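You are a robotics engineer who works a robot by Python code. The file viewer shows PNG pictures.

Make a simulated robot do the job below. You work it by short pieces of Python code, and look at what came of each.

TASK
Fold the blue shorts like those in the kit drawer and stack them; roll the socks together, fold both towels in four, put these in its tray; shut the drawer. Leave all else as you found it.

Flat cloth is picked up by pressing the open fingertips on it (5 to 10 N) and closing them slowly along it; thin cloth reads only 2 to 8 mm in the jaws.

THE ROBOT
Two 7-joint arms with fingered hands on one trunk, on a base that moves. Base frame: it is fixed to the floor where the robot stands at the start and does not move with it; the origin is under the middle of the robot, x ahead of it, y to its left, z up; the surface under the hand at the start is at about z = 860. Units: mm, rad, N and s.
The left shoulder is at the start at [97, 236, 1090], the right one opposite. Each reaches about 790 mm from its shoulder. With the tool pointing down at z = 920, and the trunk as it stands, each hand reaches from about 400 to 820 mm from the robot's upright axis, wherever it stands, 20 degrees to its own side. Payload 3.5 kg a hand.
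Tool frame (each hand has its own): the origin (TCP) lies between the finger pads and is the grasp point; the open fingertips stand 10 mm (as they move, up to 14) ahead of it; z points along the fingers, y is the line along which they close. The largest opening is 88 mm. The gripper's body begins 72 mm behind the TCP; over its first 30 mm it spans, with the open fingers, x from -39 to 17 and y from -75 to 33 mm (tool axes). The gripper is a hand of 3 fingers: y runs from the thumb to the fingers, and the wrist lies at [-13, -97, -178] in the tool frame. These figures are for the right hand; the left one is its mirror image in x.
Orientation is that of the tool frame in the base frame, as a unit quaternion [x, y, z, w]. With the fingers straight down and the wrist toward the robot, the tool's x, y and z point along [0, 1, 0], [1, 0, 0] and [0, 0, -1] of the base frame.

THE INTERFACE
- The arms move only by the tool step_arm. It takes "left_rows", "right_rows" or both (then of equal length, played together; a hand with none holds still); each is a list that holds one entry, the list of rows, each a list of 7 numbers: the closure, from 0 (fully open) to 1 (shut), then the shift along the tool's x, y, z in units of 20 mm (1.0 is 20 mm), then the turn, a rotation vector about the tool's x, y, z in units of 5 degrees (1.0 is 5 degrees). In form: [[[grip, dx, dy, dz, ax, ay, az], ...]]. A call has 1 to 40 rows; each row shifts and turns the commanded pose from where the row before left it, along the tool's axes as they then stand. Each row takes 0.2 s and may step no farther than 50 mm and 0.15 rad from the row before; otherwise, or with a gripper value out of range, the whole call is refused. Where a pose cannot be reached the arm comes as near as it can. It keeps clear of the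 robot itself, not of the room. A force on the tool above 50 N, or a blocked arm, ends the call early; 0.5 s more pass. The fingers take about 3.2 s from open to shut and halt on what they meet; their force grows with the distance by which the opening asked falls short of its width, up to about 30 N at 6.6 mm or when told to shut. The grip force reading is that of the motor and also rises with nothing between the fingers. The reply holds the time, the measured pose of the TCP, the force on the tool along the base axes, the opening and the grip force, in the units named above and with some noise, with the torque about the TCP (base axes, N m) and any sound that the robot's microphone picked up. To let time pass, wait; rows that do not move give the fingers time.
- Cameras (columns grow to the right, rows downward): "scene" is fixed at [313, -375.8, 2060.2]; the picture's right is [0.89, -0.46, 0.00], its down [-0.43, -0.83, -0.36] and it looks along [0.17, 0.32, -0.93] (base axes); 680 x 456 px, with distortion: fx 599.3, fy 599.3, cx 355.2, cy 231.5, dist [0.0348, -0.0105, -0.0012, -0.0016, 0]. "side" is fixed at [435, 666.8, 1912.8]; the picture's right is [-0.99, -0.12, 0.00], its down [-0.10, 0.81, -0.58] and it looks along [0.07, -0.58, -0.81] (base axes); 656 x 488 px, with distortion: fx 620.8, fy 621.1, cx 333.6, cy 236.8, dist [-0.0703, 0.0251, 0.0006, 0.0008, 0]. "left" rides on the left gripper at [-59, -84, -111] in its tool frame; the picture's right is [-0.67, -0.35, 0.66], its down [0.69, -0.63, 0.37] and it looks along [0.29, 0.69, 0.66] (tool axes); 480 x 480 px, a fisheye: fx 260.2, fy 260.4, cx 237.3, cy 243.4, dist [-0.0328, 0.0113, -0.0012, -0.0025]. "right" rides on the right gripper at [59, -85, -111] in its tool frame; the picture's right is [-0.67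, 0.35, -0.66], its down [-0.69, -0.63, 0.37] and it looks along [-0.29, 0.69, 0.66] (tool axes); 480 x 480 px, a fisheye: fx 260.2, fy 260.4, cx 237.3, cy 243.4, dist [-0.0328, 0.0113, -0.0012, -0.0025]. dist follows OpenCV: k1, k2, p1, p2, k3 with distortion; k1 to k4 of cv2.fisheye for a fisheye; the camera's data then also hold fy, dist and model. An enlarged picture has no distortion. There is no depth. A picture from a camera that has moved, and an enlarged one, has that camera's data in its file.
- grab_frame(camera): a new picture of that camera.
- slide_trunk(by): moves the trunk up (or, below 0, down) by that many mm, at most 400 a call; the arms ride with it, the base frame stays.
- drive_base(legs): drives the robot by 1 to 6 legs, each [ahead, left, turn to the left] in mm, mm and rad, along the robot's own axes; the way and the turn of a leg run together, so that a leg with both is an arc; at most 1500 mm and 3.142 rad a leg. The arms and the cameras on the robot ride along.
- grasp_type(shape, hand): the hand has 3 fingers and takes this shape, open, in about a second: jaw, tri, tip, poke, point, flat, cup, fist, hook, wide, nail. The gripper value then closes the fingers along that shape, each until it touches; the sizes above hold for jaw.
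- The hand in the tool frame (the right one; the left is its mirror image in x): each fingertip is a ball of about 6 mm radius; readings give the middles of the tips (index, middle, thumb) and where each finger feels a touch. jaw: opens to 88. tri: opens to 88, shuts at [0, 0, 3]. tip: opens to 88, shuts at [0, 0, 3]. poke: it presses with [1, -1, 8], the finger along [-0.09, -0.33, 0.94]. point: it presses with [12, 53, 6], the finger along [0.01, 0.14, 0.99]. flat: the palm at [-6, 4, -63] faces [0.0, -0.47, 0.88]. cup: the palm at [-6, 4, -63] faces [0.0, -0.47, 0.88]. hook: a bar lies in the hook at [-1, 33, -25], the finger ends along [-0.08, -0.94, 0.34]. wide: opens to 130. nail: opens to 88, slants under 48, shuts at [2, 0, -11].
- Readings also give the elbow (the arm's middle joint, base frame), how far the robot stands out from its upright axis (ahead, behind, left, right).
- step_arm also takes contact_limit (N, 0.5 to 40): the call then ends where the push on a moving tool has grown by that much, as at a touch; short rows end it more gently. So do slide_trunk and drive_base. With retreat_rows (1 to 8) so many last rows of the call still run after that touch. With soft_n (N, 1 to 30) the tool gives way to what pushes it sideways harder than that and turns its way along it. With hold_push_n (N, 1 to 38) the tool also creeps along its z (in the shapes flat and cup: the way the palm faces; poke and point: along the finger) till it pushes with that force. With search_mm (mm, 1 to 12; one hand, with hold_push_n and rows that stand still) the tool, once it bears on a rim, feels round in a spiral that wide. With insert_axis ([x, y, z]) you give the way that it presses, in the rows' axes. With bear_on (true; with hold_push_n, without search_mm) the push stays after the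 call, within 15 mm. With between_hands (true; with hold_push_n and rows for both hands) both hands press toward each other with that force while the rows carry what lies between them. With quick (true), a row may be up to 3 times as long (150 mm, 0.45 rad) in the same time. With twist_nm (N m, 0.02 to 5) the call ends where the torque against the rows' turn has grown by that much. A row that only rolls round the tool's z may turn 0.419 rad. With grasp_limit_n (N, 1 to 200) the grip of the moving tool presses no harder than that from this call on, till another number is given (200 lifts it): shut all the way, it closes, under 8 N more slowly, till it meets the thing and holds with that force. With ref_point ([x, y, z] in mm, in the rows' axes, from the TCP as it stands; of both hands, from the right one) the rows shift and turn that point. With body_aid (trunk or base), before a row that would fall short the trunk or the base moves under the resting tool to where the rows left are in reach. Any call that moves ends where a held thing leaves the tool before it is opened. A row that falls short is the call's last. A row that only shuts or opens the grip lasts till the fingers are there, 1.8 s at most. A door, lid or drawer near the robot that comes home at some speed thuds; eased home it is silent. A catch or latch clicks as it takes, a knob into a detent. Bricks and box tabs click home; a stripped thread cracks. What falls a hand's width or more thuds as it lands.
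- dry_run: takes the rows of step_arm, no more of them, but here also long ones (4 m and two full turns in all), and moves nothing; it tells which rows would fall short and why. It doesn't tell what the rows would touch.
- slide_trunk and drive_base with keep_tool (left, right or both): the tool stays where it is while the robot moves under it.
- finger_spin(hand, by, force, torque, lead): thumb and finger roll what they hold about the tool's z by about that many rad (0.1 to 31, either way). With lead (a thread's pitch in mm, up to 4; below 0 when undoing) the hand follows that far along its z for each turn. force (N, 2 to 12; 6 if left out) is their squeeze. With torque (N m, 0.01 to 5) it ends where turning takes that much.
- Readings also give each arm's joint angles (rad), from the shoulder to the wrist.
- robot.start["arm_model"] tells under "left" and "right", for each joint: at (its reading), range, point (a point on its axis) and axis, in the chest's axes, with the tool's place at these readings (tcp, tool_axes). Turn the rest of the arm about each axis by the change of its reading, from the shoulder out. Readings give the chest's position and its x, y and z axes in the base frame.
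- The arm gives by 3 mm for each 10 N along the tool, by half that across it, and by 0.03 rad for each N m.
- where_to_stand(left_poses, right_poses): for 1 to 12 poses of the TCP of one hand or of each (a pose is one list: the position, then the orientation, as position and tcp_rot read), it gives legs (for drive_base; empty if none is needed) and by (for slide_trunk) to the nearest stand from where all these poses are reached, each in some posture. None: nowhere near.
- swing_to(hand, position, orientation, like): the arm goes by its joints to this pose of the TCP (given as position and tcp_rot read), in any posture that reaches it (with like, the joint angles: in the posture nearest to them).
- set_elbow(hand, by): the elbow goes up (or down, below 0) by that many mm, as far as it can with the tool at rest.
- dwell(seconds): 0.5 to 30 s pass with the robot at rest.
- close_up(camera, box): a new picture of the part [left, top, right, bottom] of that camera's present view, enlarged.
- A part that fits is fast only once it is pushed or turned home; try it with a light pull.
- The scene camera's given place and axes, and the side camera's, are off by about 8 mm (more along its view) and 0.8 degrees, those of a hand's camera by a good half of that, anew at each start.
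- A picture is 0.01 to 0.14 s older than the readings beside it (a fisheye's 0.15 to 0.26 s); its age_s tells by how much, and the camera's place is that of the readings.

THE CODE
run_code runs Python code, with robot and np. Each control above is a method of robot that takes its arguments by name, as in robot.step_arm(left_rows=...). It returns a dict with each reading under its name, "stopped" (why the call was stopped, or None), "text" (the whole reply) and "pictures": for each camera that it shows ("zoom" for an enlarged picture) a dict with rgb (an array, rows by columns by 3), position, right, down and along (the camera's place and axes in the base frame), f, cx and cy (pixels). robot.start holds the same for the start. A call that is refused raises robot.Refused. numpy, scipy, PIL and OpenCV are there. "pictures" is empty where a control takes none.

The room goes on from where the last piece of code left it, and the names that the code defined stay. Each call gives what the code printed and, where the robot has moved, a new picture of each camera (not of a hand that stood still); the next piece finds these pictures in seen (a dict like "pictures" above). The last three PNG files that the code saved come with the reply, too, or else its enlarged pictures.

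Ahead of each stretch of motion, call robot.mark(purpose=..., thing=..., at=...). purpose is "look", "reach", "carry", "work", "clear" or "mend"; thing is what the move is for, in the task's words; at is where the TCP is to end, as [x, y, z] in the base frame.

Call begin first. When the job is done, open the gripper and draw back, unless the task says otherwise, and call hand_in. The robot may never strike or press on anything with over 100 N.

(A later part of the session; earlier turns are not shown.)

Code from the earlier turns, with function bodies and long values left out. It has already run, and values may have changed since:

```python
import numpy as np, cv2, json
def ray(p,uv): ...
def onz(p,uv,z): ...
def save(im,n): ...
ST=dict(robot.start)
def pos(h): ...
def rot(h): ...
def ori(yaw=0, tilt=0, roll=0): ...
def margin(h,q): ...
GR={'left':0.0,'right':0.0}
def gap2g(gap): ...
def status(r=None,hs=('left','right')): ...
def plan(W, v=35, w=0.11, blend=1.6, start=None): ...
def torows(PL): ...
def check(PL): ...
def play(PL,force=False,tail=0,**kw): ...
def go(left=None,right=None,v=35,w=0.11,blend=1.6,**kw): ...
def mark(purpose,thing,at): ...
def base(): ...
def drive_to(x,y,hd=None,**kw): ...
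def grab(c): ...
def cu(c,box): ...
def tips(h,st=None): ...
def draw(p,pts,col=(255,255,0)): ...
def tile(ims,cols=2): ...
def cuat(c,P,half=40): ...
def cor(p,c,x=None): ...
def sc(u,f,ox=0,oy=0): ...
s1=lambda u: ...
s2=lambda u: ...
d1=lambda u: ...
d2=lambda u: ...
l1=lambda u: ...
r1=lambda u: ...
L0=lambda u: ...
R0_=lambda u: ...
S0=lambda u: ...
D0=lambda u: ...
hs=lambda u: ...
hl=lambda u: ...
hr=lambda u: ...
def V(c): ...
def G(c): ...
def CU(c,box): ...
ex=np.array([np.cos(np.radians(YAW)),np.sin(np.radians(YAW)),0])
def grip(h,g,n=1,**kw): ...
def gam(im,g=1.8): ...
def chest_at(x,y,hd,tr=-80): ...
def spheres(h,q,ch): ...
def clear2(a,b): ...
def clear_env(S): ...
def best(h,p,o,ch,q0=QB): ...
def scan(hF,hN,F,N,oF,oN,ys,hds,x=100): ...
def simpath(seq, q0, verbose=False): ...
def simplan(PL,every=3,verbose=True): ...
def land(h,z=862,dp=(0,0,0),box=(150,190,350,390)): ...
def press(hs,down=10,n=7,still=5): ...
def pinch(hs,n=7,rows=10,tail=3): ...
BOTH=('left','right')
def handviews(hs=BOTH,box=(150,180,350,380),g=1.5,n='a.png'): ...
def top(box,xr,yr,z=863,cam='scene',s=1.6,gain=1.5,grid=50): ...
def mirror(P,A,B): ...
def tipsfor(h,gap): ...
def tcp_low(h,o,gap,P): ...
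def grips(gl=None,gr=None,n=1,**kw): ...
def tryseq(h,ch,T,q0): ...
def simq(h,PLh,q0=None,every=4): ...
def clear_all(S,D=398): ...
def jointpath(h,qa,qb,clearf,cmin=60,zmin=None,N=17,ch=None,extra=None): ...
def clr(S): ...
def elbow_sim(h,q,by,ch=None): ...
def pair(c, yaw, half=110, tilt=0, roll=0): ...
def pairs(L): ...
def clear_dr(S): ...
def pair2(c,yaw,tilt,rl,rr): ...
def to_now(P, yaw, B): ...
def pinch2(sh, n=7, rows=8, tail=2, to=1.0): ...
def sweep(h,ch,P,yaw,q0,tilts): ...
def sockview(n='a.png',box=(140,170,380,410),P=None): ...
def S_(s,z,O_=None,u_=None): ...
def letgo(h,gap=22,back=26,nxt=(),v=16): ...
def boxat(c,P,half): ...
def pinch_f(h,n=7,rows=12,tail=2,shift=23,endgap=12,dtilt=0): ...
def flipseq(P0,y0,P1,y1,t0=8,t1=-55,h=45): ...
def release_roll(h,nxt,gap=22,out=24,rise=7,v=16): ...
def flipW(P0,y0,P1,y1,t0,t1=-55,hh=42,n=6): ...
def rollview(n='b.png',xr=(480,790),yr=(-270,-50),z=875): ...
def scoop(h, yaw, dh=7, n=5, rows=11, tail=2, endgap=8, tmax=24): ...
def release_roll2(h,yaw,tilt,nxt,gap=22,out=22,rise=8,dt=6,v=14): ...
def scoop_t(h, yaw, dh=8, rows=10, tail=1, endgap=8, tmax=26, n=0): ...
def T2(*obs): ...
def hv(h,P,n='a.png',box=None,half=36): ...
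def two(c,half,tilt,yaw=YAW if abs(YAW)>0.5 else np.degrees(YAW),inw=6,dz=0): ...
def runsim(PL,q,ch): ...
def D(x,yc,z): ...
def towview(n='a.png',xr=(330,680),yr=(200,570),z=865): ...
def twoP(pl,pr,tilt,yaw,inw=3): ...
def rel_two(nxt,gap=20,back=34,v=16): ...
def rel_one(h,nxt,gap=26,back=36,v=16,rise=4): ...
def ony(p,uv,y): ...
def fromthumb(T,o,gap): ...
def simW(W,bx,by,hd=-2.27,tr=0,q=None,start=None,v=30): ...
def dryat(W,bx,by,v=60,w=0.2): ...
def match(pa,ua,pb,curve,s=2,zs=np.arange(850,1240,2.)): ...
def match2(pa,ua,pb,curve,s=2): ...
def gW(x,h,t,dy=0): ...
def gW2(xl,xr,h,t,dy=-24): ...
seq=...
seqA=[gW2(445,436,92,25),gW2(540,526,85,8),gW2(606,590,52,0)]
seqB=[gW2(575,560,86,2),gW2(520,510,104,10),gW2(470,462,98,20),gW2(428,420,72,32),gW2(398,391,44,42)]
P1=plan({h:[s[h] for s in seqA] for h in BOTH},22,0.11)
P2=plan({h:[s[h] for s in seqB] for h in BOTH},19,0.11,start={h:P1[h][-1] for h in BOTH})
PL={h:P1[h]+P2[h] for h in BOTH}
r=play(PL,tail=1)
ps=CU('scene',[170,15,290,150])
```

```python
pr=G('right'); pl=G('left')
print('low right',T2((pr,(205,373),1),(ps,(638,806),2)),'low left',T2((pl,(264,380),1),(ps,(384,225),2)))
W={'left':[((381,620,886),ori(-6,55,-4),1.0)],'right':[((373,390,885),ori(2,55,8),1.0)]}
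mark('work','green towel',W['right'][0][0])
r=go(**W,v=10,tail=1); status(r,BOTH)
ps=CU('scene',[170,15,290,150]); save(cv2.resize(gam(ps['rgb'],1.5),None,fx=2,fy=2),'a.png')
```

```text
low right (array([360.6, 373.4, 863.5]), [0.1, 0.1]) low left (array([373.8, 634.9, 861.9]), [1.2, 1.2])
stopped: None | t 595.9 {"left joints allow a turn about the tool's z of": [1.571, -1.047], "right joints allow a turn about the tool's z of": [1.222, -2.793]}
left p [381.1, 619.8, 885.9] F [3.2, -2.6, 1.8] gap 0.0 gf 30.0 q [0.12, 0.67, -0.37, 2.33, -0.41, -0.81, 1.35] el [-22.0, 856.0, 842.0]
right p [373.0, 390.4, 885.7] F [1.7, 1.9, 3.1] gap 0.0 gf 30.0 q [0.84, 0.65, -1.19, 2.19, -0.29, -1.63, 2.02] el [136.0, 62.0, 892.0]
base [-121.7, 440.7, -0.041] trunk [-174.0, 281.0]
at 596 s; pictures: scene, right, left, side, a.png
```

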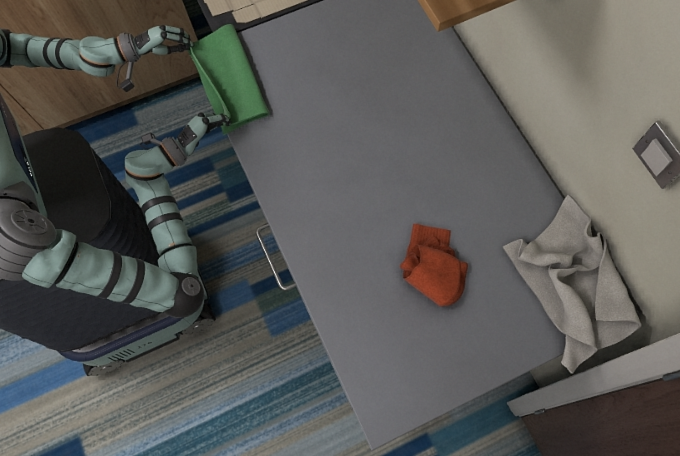

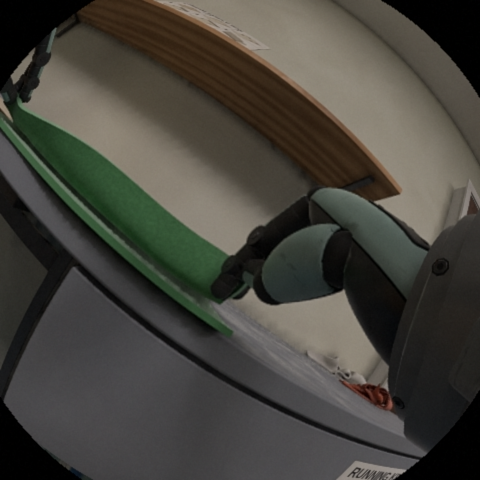

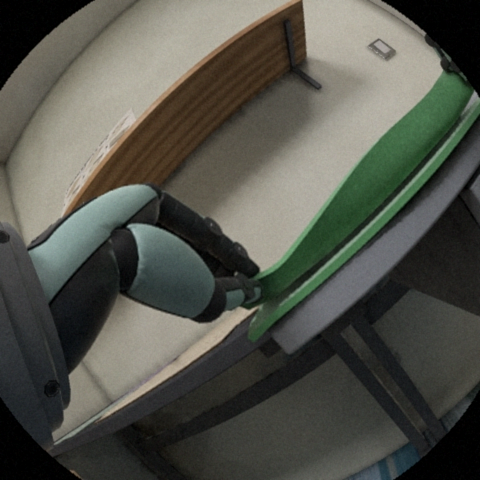

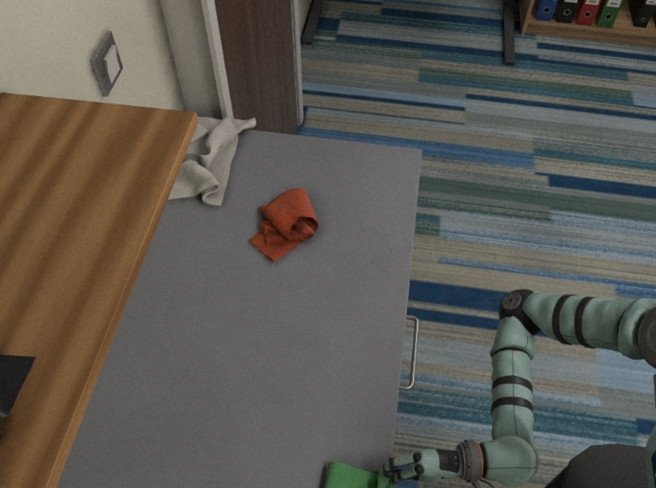

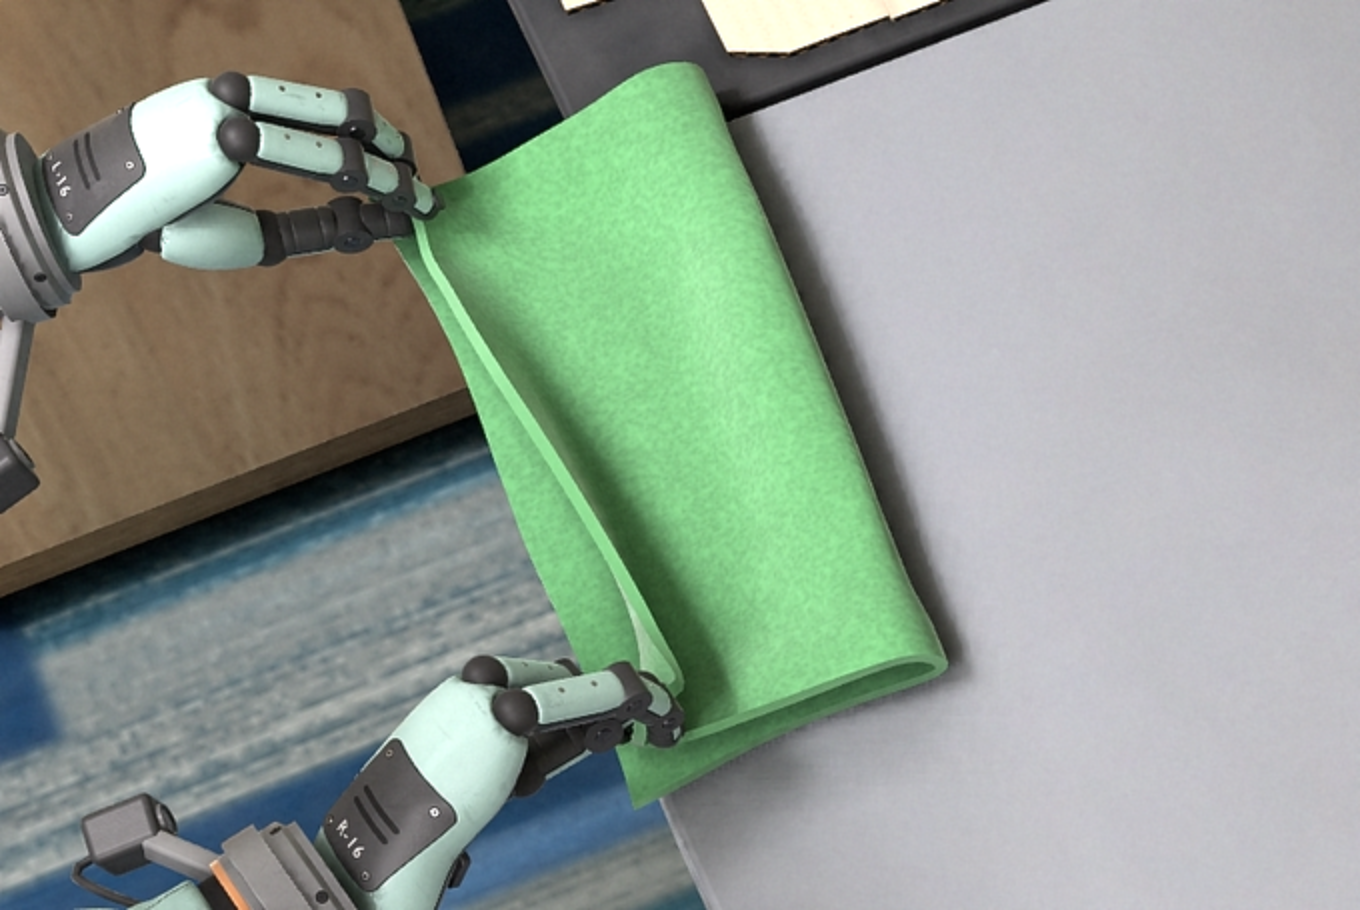

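```python
g=gap2g(24); PL={}; st={}
for h in BOTH:
    p=pos(h); o=rot(h); yv=o.apply([0,1,0]); bk=(10 if h=='right' else 3)
    PL[h]=[(p+yv*(9*t)*(1 if h=='left' else 0.3)-ex*bk*t,o,g) for t in (0.25,0.5,0.75,1)]; st[h]=PL[h][-1]
W={'left':[(st['left'][0]-ex*32+[0,4,-2],rot('left'),g),((362,675,905),ori(-45,46),gap2g(30)),((424,672,892),ori(-88,42),gap2g(30))],
   'right':[(st['right'][0]-ex*30+[0,0,-3],rot('right'),g),((350,370,925),ori(25,45),gap2g(14)),((410,370,945),ori(55,38),gap2g(8))]}
P2=plan(W,17,0.12,blend=1.3,start=st); PL={h:PL[h]+P2[h] for h in BOTH}; print(len(PL['left']),check(PL),simplan(PL,verbose=False))
mark('clear','green towel',(424,672,892))
r=play(PL,tail=1); status(r,BOTH)
ps=CU('scene',[170,5,290,140]); save(cv2.resize(gam(ps['rgb'],1.5),None,fx=2,fy=2),'a.png')
```

```text
20 ['every row is in reach'] [106.14  33.77   0.09]
stopped: None | t 600.6 {"left joints allow a turn about the tool's z of": [4.712, -1.222], "right joints allow a turn about the tool's z of": [1.745, -4.712]}
left p [424.2, 672.8, 892.7] F [1.2, -1.8, 1.2] gap 30.3 gf 0.1 q [0.89, 1.17, -0.74, 1.28, -0.82, 1.48, 1.06] el [147.0, 911.0, 1010.0]
right p [410.2, 369.2, 944.9] F [-1.2, 0.6, -0.7] gap 6.1 gf 1.8 q [1.43, 1.22, -1.36, 2.04, 0.11, -0.16, 1.48] el [160.0, -25.0, 1099.0]
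base [-121.7, 440.7, -0.041] trunk [-174.0, 281.0]
at 601 s; pictures: scene, right, left, side, a.png
```

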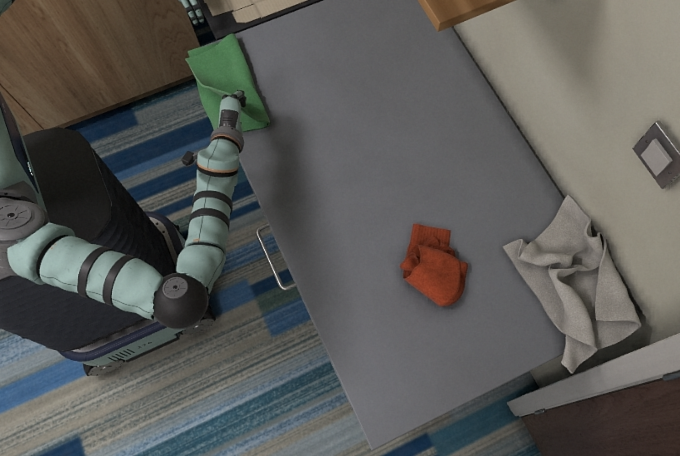

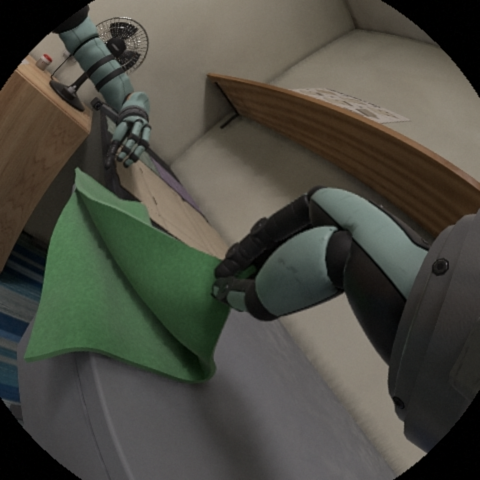

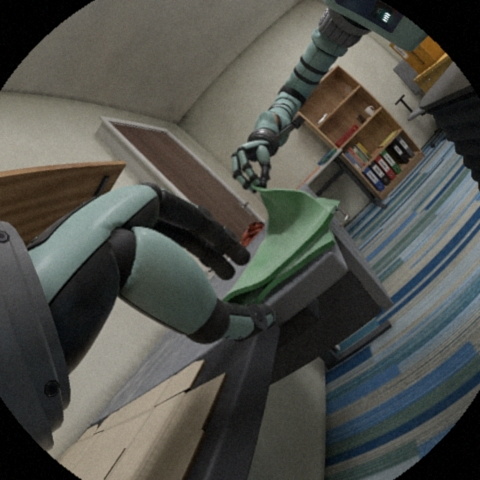

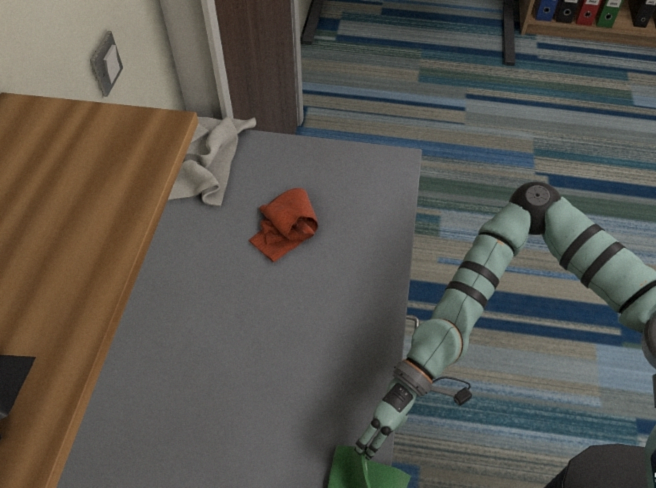

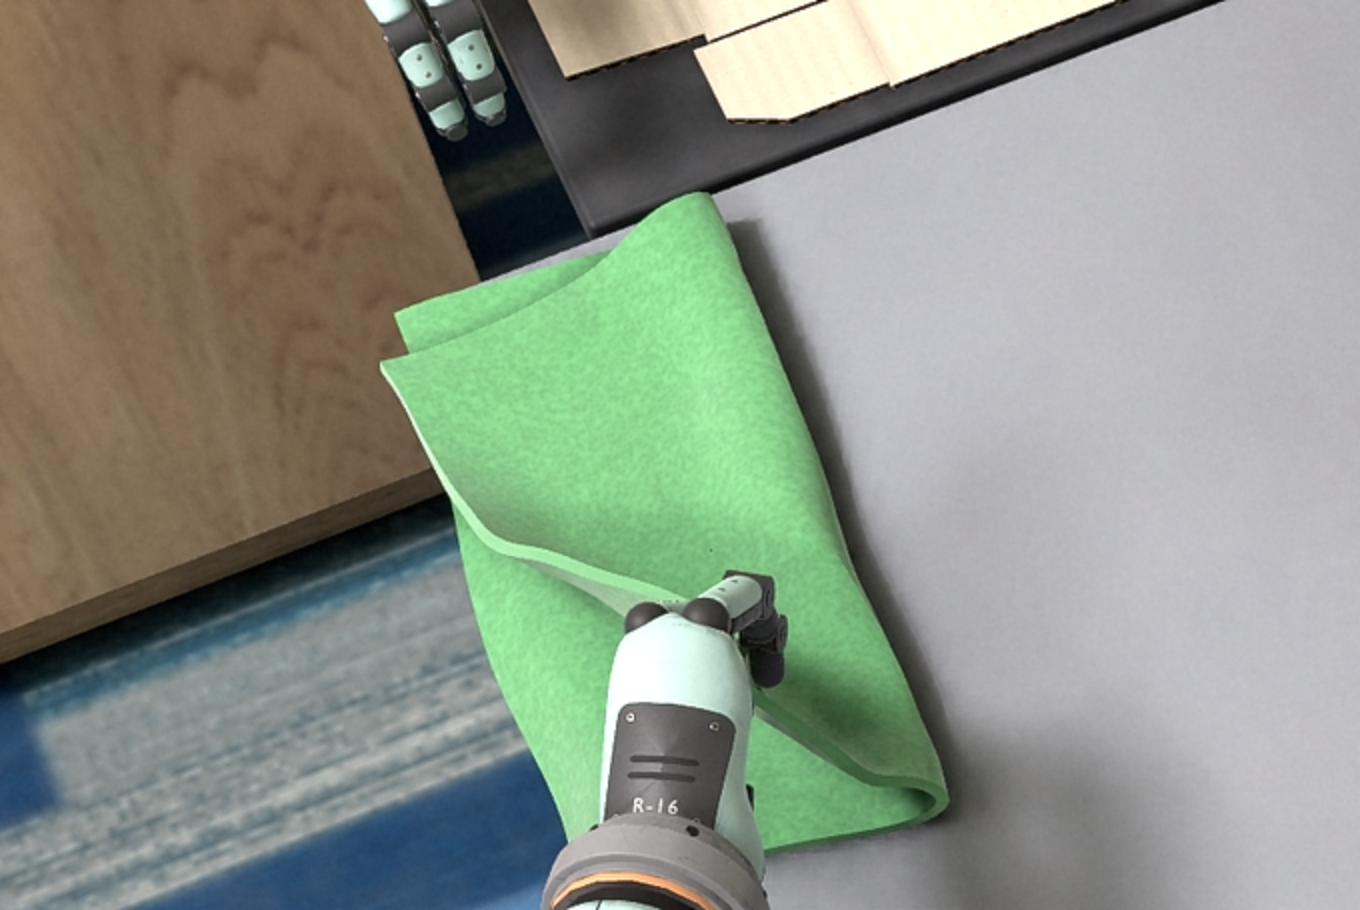

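```python
pr=CU('right',(170,210,290,330)); pl=CU('left',(225,140,295,210)); pd=CU('side',[335,410,420,488])
save(tile([cv2.resize(gam(pr['rgb'],1.9),(640,640)),cv2.resize(gam(pl['rgb'],1.6),(640,640)),cv2.resize(gam(pd['rgb'],1.6),(640,476)),cv2.resize(gam(CU('scene',[215,80,265,125])['rgb'],1.6),(640,430))],2),'a.png'); print(ST['right_fingertips'],ST.get('right_touch'))
```

```text
[[5.5, 6.1, 2.1], [-8.9, 7.5, 2.7], [1.0, -4.2, 0.3]] [None, None, [4.5, -31.9, 10.1]]
at 601 s; pictures: a.png
```

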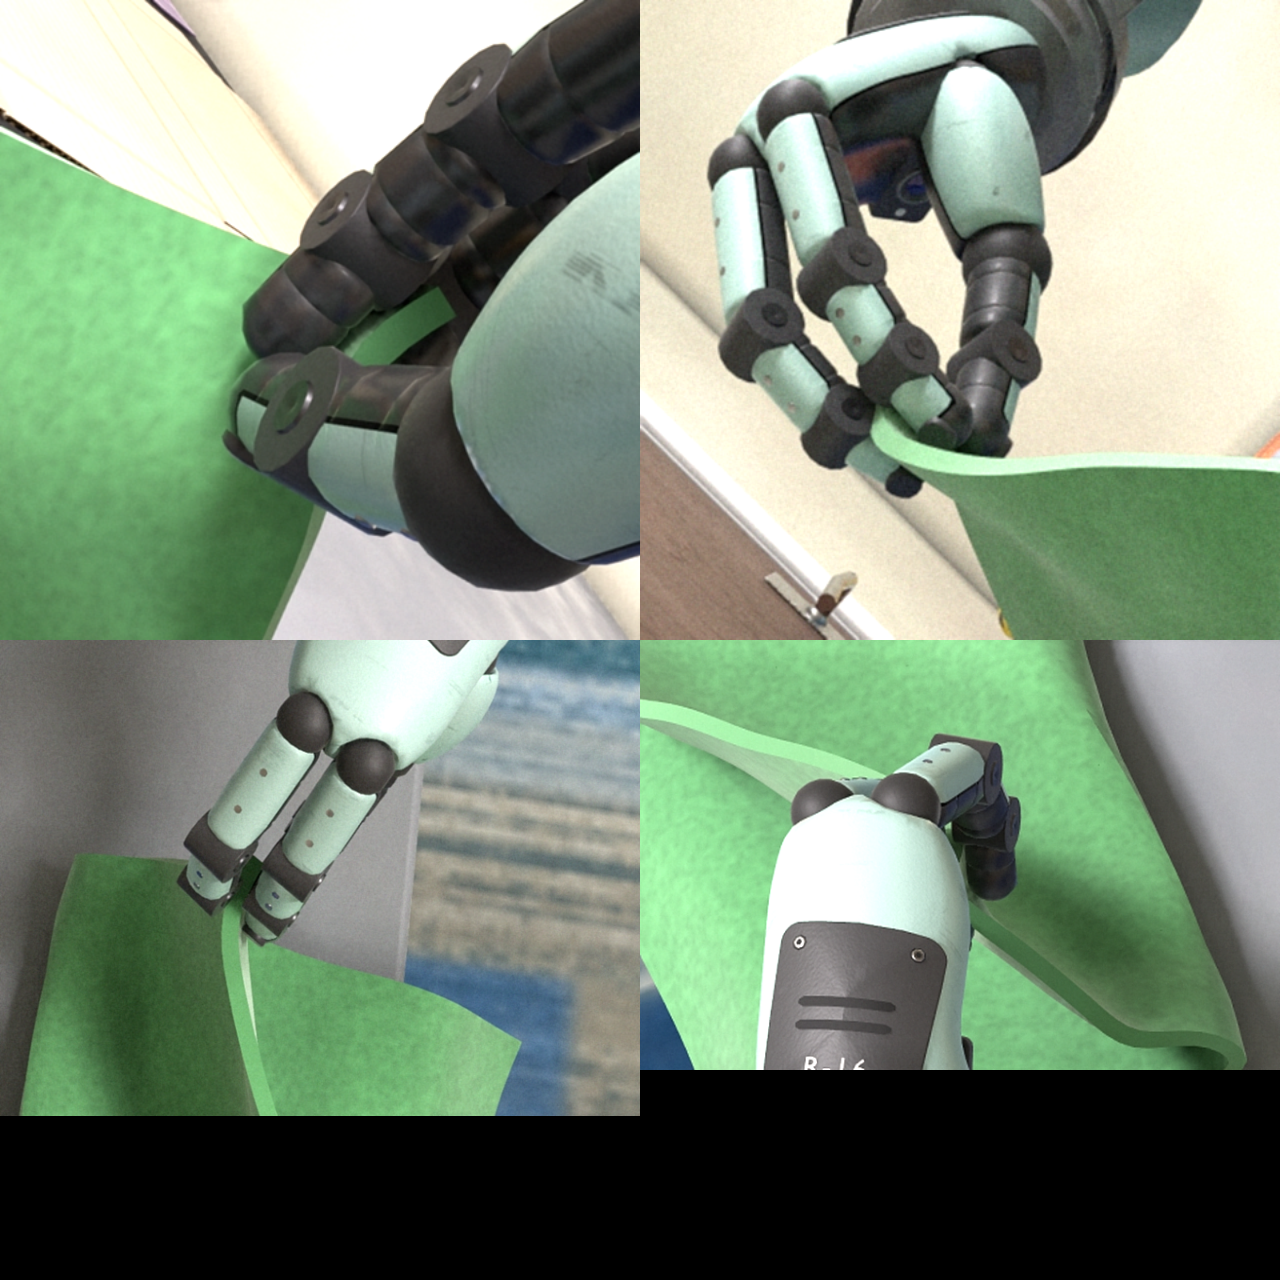

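```python
towview('a.png',(300,560),(320,660),866)
pr=G('right'); pd=G('side'); ps=CU('scene',[170,5,290,140])
print('low right',T2((pr,(25,358),1),(pd,(409,476),1)))
for n,u,z in [('low left',(395,313),864),('top left',(381,362),874),('bulb left',(700,193),878),('bulb right',(947,800),872),('bulb mid',(835,500),872)]: print(n,onz(ps,np.array(u)/2,z).round())
```

```text
low right (array([335.3, 370.6, 832.7]), [0.2, 0.2])
low left [374. 621. 864.]
top left [361. 596. 874.]
bulb left [488. 607. 878.]
bulb right [463. 345. 872.]
bulb mid [478. 471. 872.]
at 601 s; pictures: a.png
```

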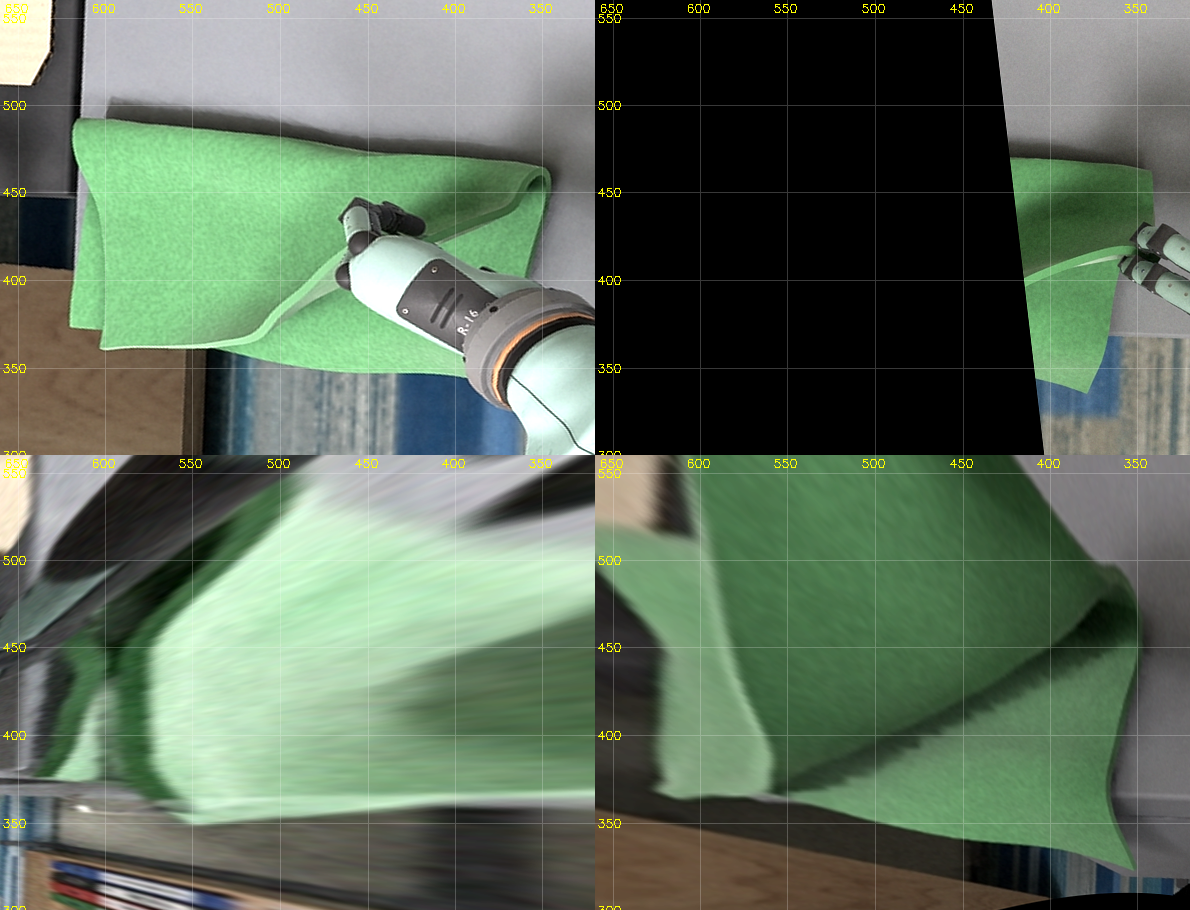

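```python
g=gap2g(20)
mark('mend','green towel',(368,586,876))
r=go(left=[((360,672,905),ori(-45,46),g),((335,625,890),ori(-15,56),g),((342,588,876),ori(-8,62),g)],v=22,tail=2); status(r,['left'])
pl=CU('left',(190,210,350,370)); ps=CU('scene',[175,30,235,85])
save(cv2.resize(gam(pl['rgb'],1.7),None,fx=2,fy=2),'a.png'); save(cv2.resize(gam(draw(ps,list(tips('left'))),1.5),None,fx=2,fy=2),'b.png')
```

```text
stopped: None | t 604.6 {'left_mean force': [2.0, 0.71, 1.54], 'right_mean force': [-0.93, 0.96, -0.57], "left joints allow a turn about the tool's z of": [4.538, -0.524]}
left p [342.3, 587.2, 875.6] F [1.7, 0.8, 1.3] gap 19.0 gf 0.2 q [-0.07, 0.38, -0.4, 2.33, -0.88, -0.56, 1.28] el [-92.0, 782.0, 807.0]
base [-121.7, 440.7, -0.041] trunk [-174.0, 281.0]
at 605 s; pictures: scene, left, side, a.png, b.png
```

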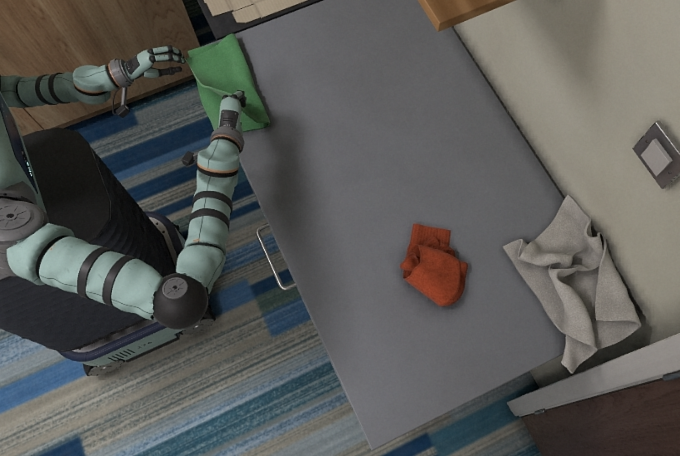

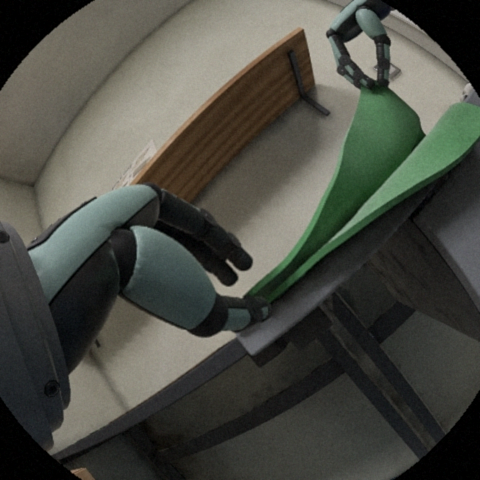

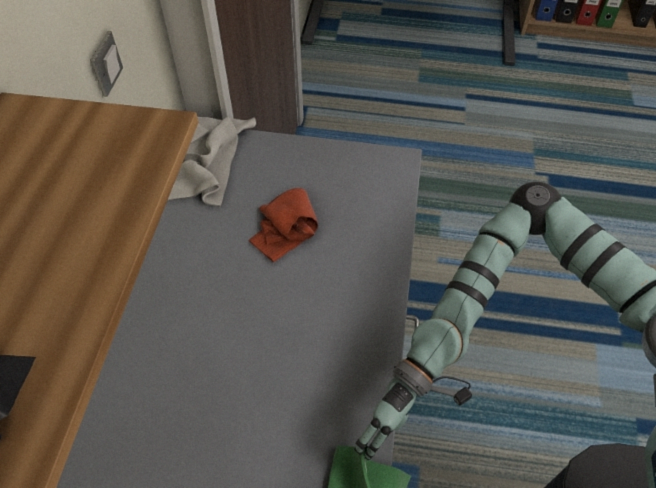

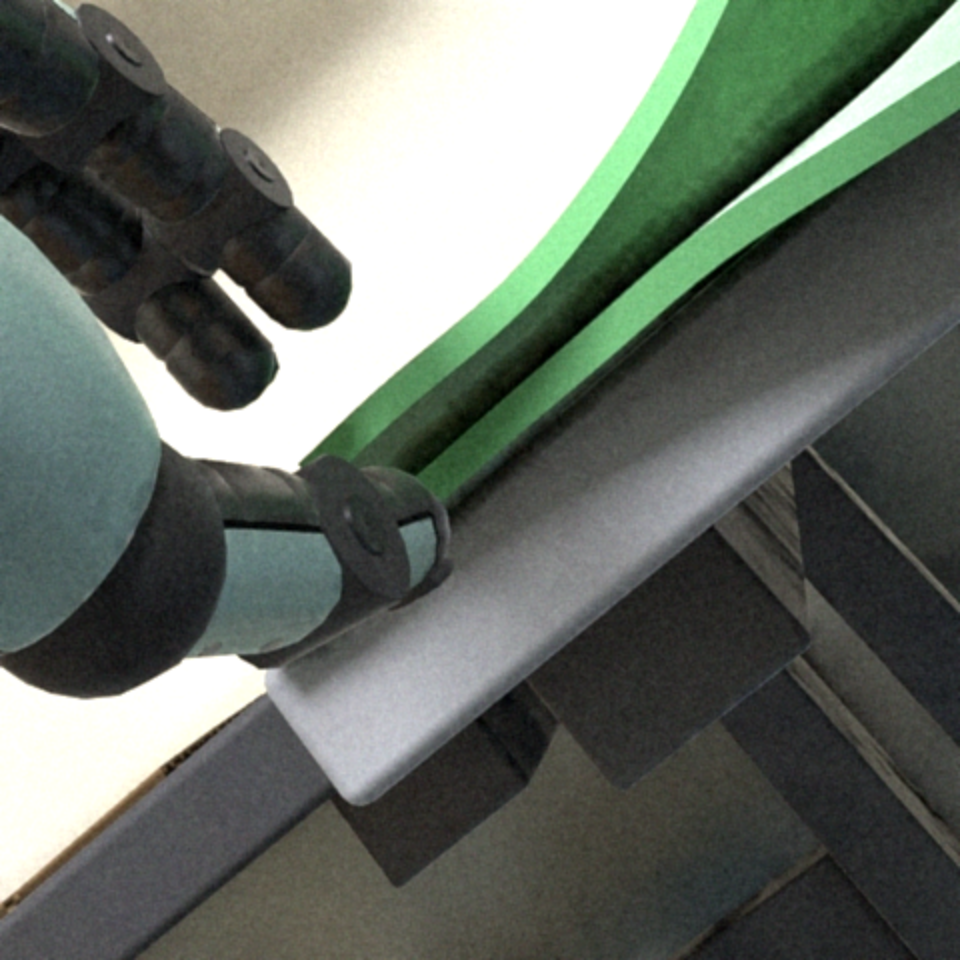

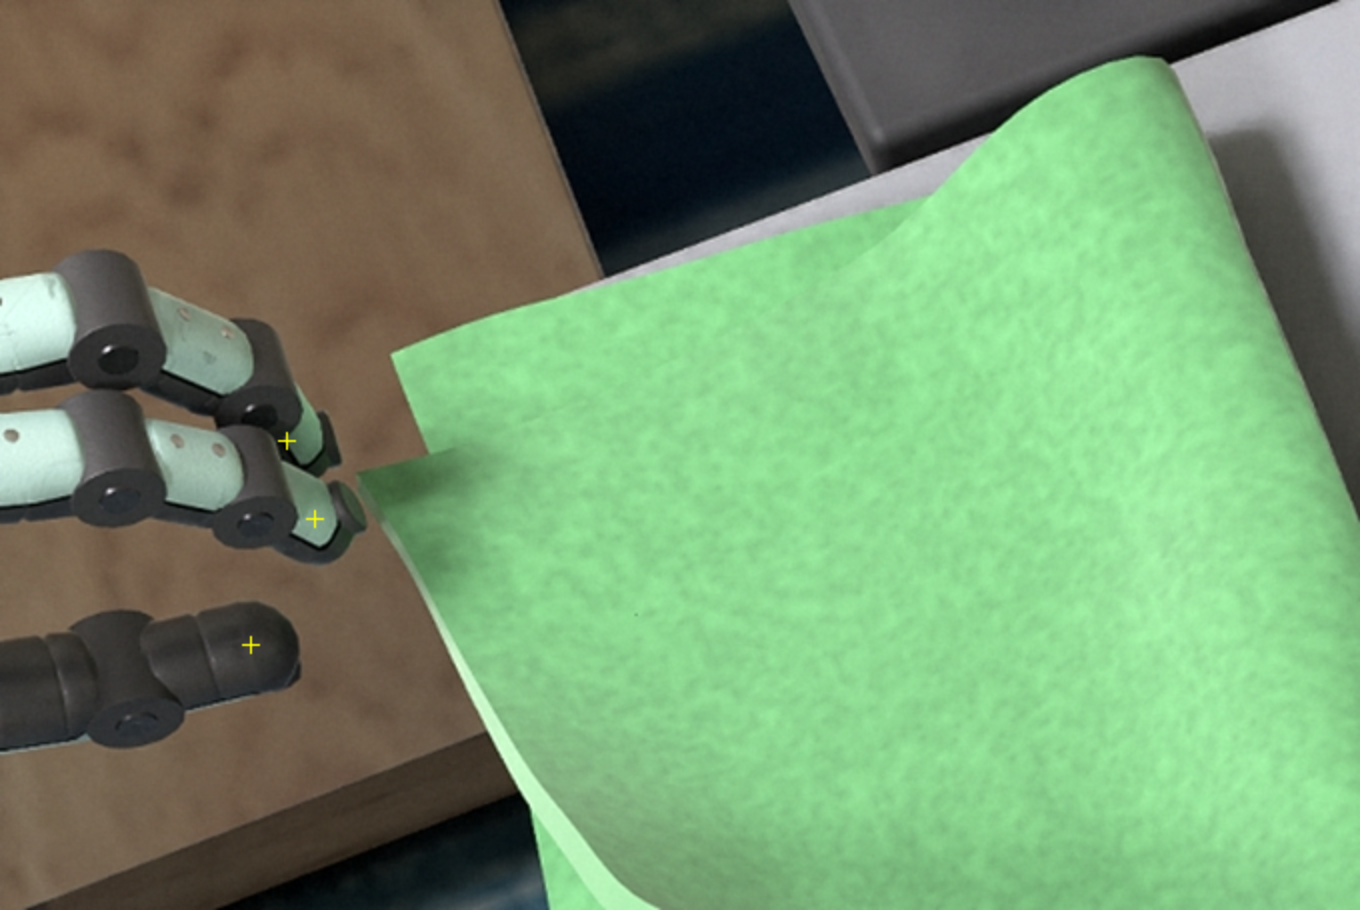

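```python
def onx(p,uv,x):
    o_,d=ray(p,uv); return (o_+d*(x-o_[0])/d[0]).round(1)
for u in [(330,455),(400,400),(480,325),(560,250)]: print('top',onx(pl,np.array(u)/2,361))
for u in [(440,480),(520,415),(620,320)]: print('low',onx(pl,np.array(u)/2,370))
for z in (868,871): print(onz(ps,np.array((360,471))/2,z).round(1),onz(ps,np.array((430,600))/2,z).round(1))
print(onz(ps,np.array((391,354))/2,863).round(1),onz(ps,np.array((428,452))/2,863).round(1),onz(ps,np.array((530,810))/2,863).round(1))
```

```text
top [361.  593.9 872.3]
top [361.  583.  871.7]
top [361. 570. 872.]
top [361.  557.3 872.3]
low [370.  587.4 862.3]
low [370.  574.6 861.9]
low [370.  558.  862.5]
[361.9 601.3 868. ] [362.4 576.1 868. ]
[361.7 598.8 871. ] [362.3 573.7 871. ]
[373.6 622.2 863. ] [371.9 603.9 863. ] [361.7 540.4 863. ]
at 605 s; pictures: none, as the robot has not moved
```

```python
o=ori(-8,62); g=gap2g(19)
r=go(left=[(fromthumb((360,585,861.5),o,19),o,g),(fromthumb((363,585,870),o,19),o,g),(fromthumb((372,584,874),o,19),o,g)],v=8,blend=0.8)
PL=[(fromthumb((372,584,874),o,G_),o,gg) for G_,gg in [(17,gap2g(13)),(13,gap2g(9)),(9,1.0),(6,1.0)]]
r=play({'left':PL},tail=3); status(r,['left']); print(ST['left_fingertips'])
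pl=CU('left',(190,210,350,370)); ps=CU('scene',[175,30,235,85])
save(tile([cv2.resize(gam(pl['rgb'],1.7),(640,640)),cv2.resize(gam(ps['rgb'],1.5),(860,640))],2),'a.png')
```

```text
stopped: None | t 608.2 {'left_mean force': [3.52, -1.26, 2.07], 'right_mean force': [-0.75, 1.07, -0.21], "left joints allow a turn about the tool's z of": [4.189, -0.698]}
left p [375.0, 583.7, 882.9] F [3.5, -1.4, 2.0] gap 0.0 gf 30.1 q [0.05, 0.38, -0.39, 2.26, -0.78, -0.6, 1.26] el [-54.0, 781.0, 802.0]
base [-121.7, 440.7, -0.041] trunk [-174.0, 281.0]
[[-5.9, 2.5, 4.4], [10.6, 1.4, 4.4], [0.7, -5.1, 4.0]]
at 608 s; pictures: scene, left, side, a.png
```

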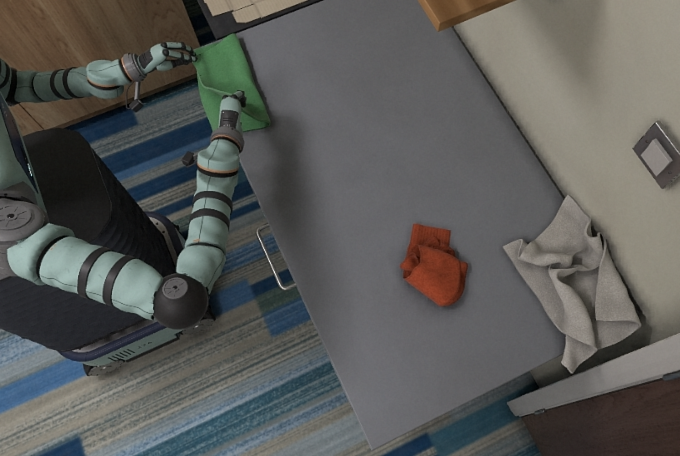

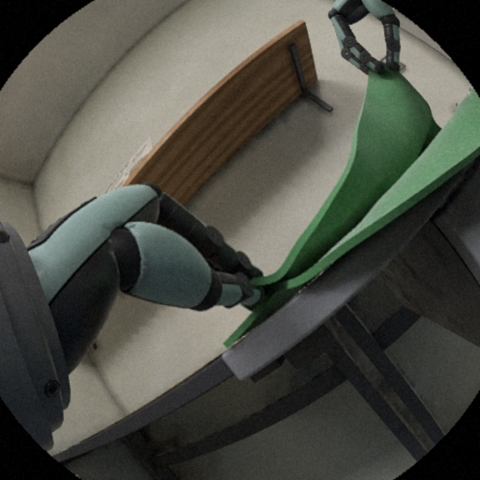

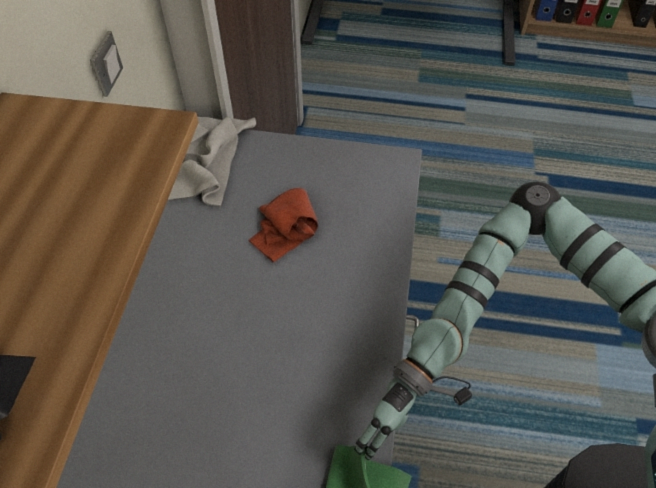

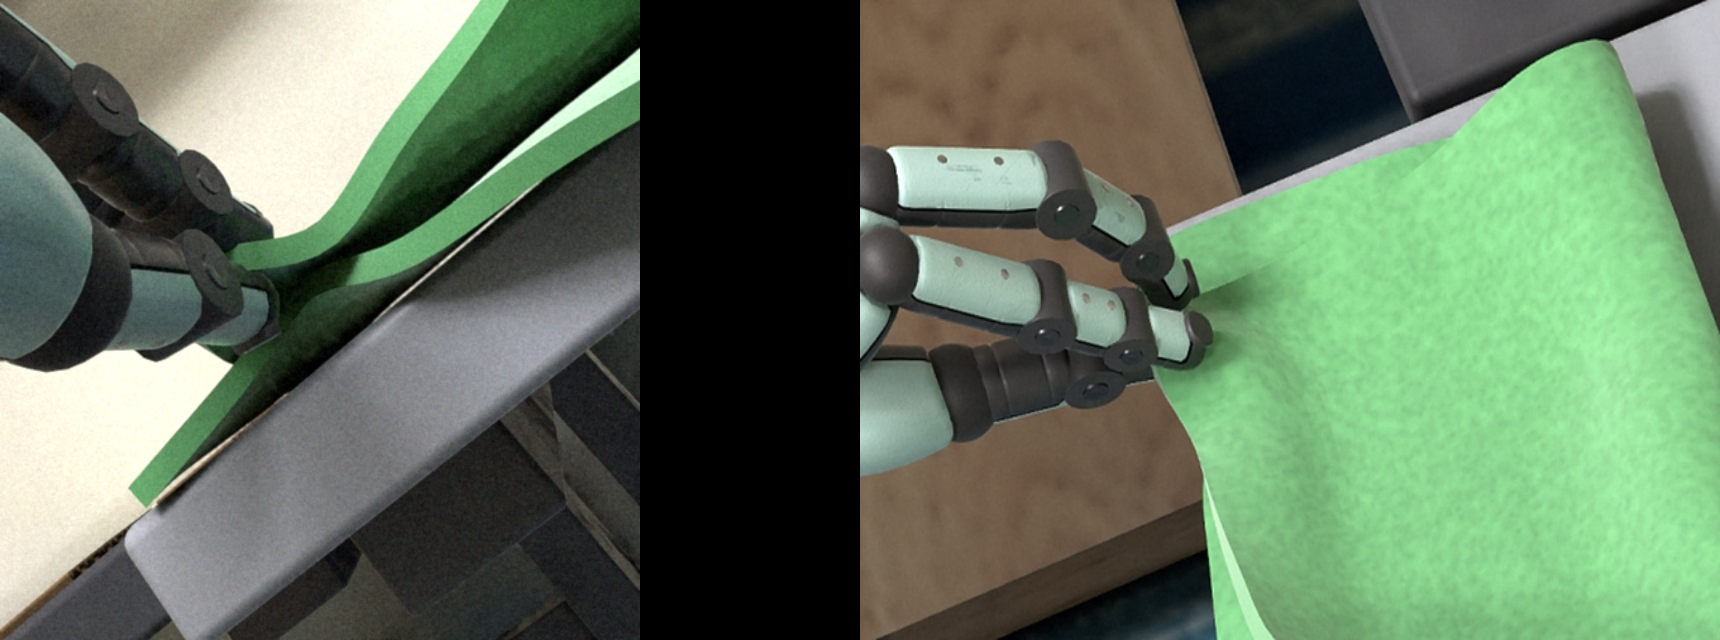

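```python
def gW3(xl,xr,h,t,yl=624,yr=394,rl=0): return {'left':(np.array([xl,yl,860+h+1]),ori(-6,t,-6),1.0),'right':(np.array([xr,yr,860+h]),ori(62,28,rl),GR['right'])}
seqA=[gW3(395,410,110,40,602,378),gW3(402,400,185,15),gW3(470,461,150,5),gW3(545,535,92,0,rl=5),gW3(606,596,52,0,rl=10)]
PL=plan({h:[s[h] for s in seqA] for h in BOTH},21,0.11); print(len(PL['left']),check(PL),simplan(PL,verbose=False),max(np.linalg.norm(a[0]-b[0]) for a,b in zip(PL['left'],PL['right'])))
mark('mend','green towel',seqA[-1]['right'][0])
r=play(PL,tail=1); status(r,BOTH)
towview('a.png',(320,640),(340,680),864)
```

```text
22 ['right hand would fall short: row 22 (row 22: the arm is stretched; short by 9.0 mm and 0.0 rad; the last pose is in reach with the trunk moved by -100.0 mm; with body_aid the robot looks for a place from which the rows are in reach)'] [176.68  63.84   0.02] 230.2194605153808
DRY: ['right hand would fall short: row 22 (row 22: the arm is stretched; short by 9.0 mm and 0.0 rad; the last pose is in reach with the trunk moved by -100.0 mm; with body_aid the robot looks for a place from which the rows are in reach)']
Traceback (most recent call last):
  File "code242", line 5, in <module>
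    r=play(PL,tail=1); status(r,BOTH)
  File "code10", line 42, in play
    if not force: raise RuntimeError('would fall short')
                  ^^^^^^^^^^^^^^^^^^^^^^^^^^^^^^^^^^^^^^
RuntimeError: would fall short
at 609 s; pictures: scene, side
```

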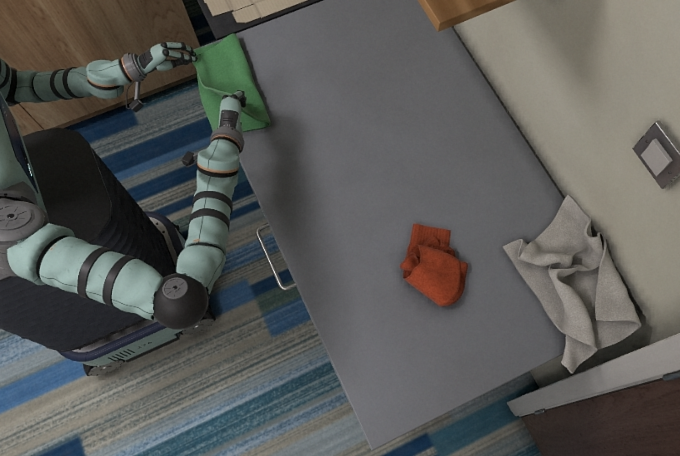

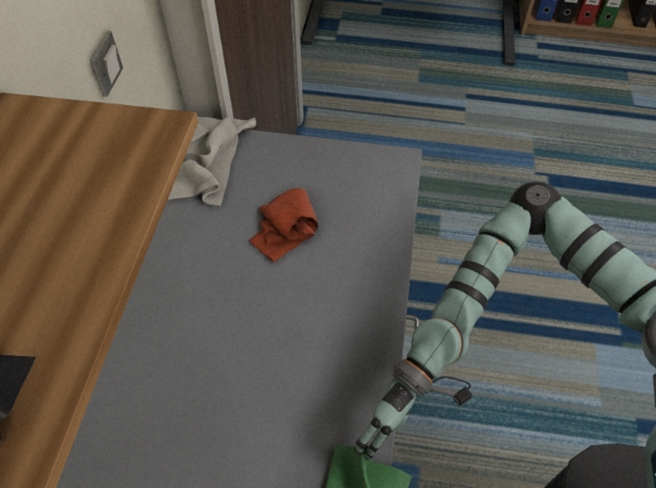

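```python
def gW3(xl,xr,h,t,yl=624,yr=394,rl=0,yw=58): return {'left':(np.array([xl,yl,860+h+1]),ori(-6,t,-6),1.0),'right':(np.array([xr,yr,860+h]),ori(yw,28,rl),GR['right'])}
seqA=[gW3(395,410,110,40,602,378),gW3(402,400,185,15),gW3(470,461,150,5),gW3(545,535,92,0,yw=52),gW3(604,594,54,0,yw=48)]
PL=plan({h:[s[h] for s in seqA] for h in BOTH},21,0.11)
r=play(PL,tail=1); status(r,BOTH)
towview('a.png',(320,640),(340,680),864)
```

```text
stopped: None | t 614.1 {"left joints allow a turn about the tool's z of": [0.873, -1.222], "right joints allow a turn about the tool's z of": [2.269, -0.524]}
left p [603.6, 623.8, 914.2] F [0.2, 1.6, 0.4] gap 0.0 gf 30.0 q [1.22, 0.5, -0.17, 1.13, 1.07, -1.69, 0.77] el [252.0, 738.0, 981.0]
right p [594.5, 394.7, 913.0] F [-0.1, 1.4, 0.5] gap 4.8 gf 0.1 q [1.86, 0.68, -1.94, 1.09, 0.38, 0.24, 1.44] el [254.0, 133.0, 1141.0]
base [-121.7, 440.7, -0.041] trunk [-174.0, 281.0]
at 614 s; pictures: scene, right, left, side, a.png
```

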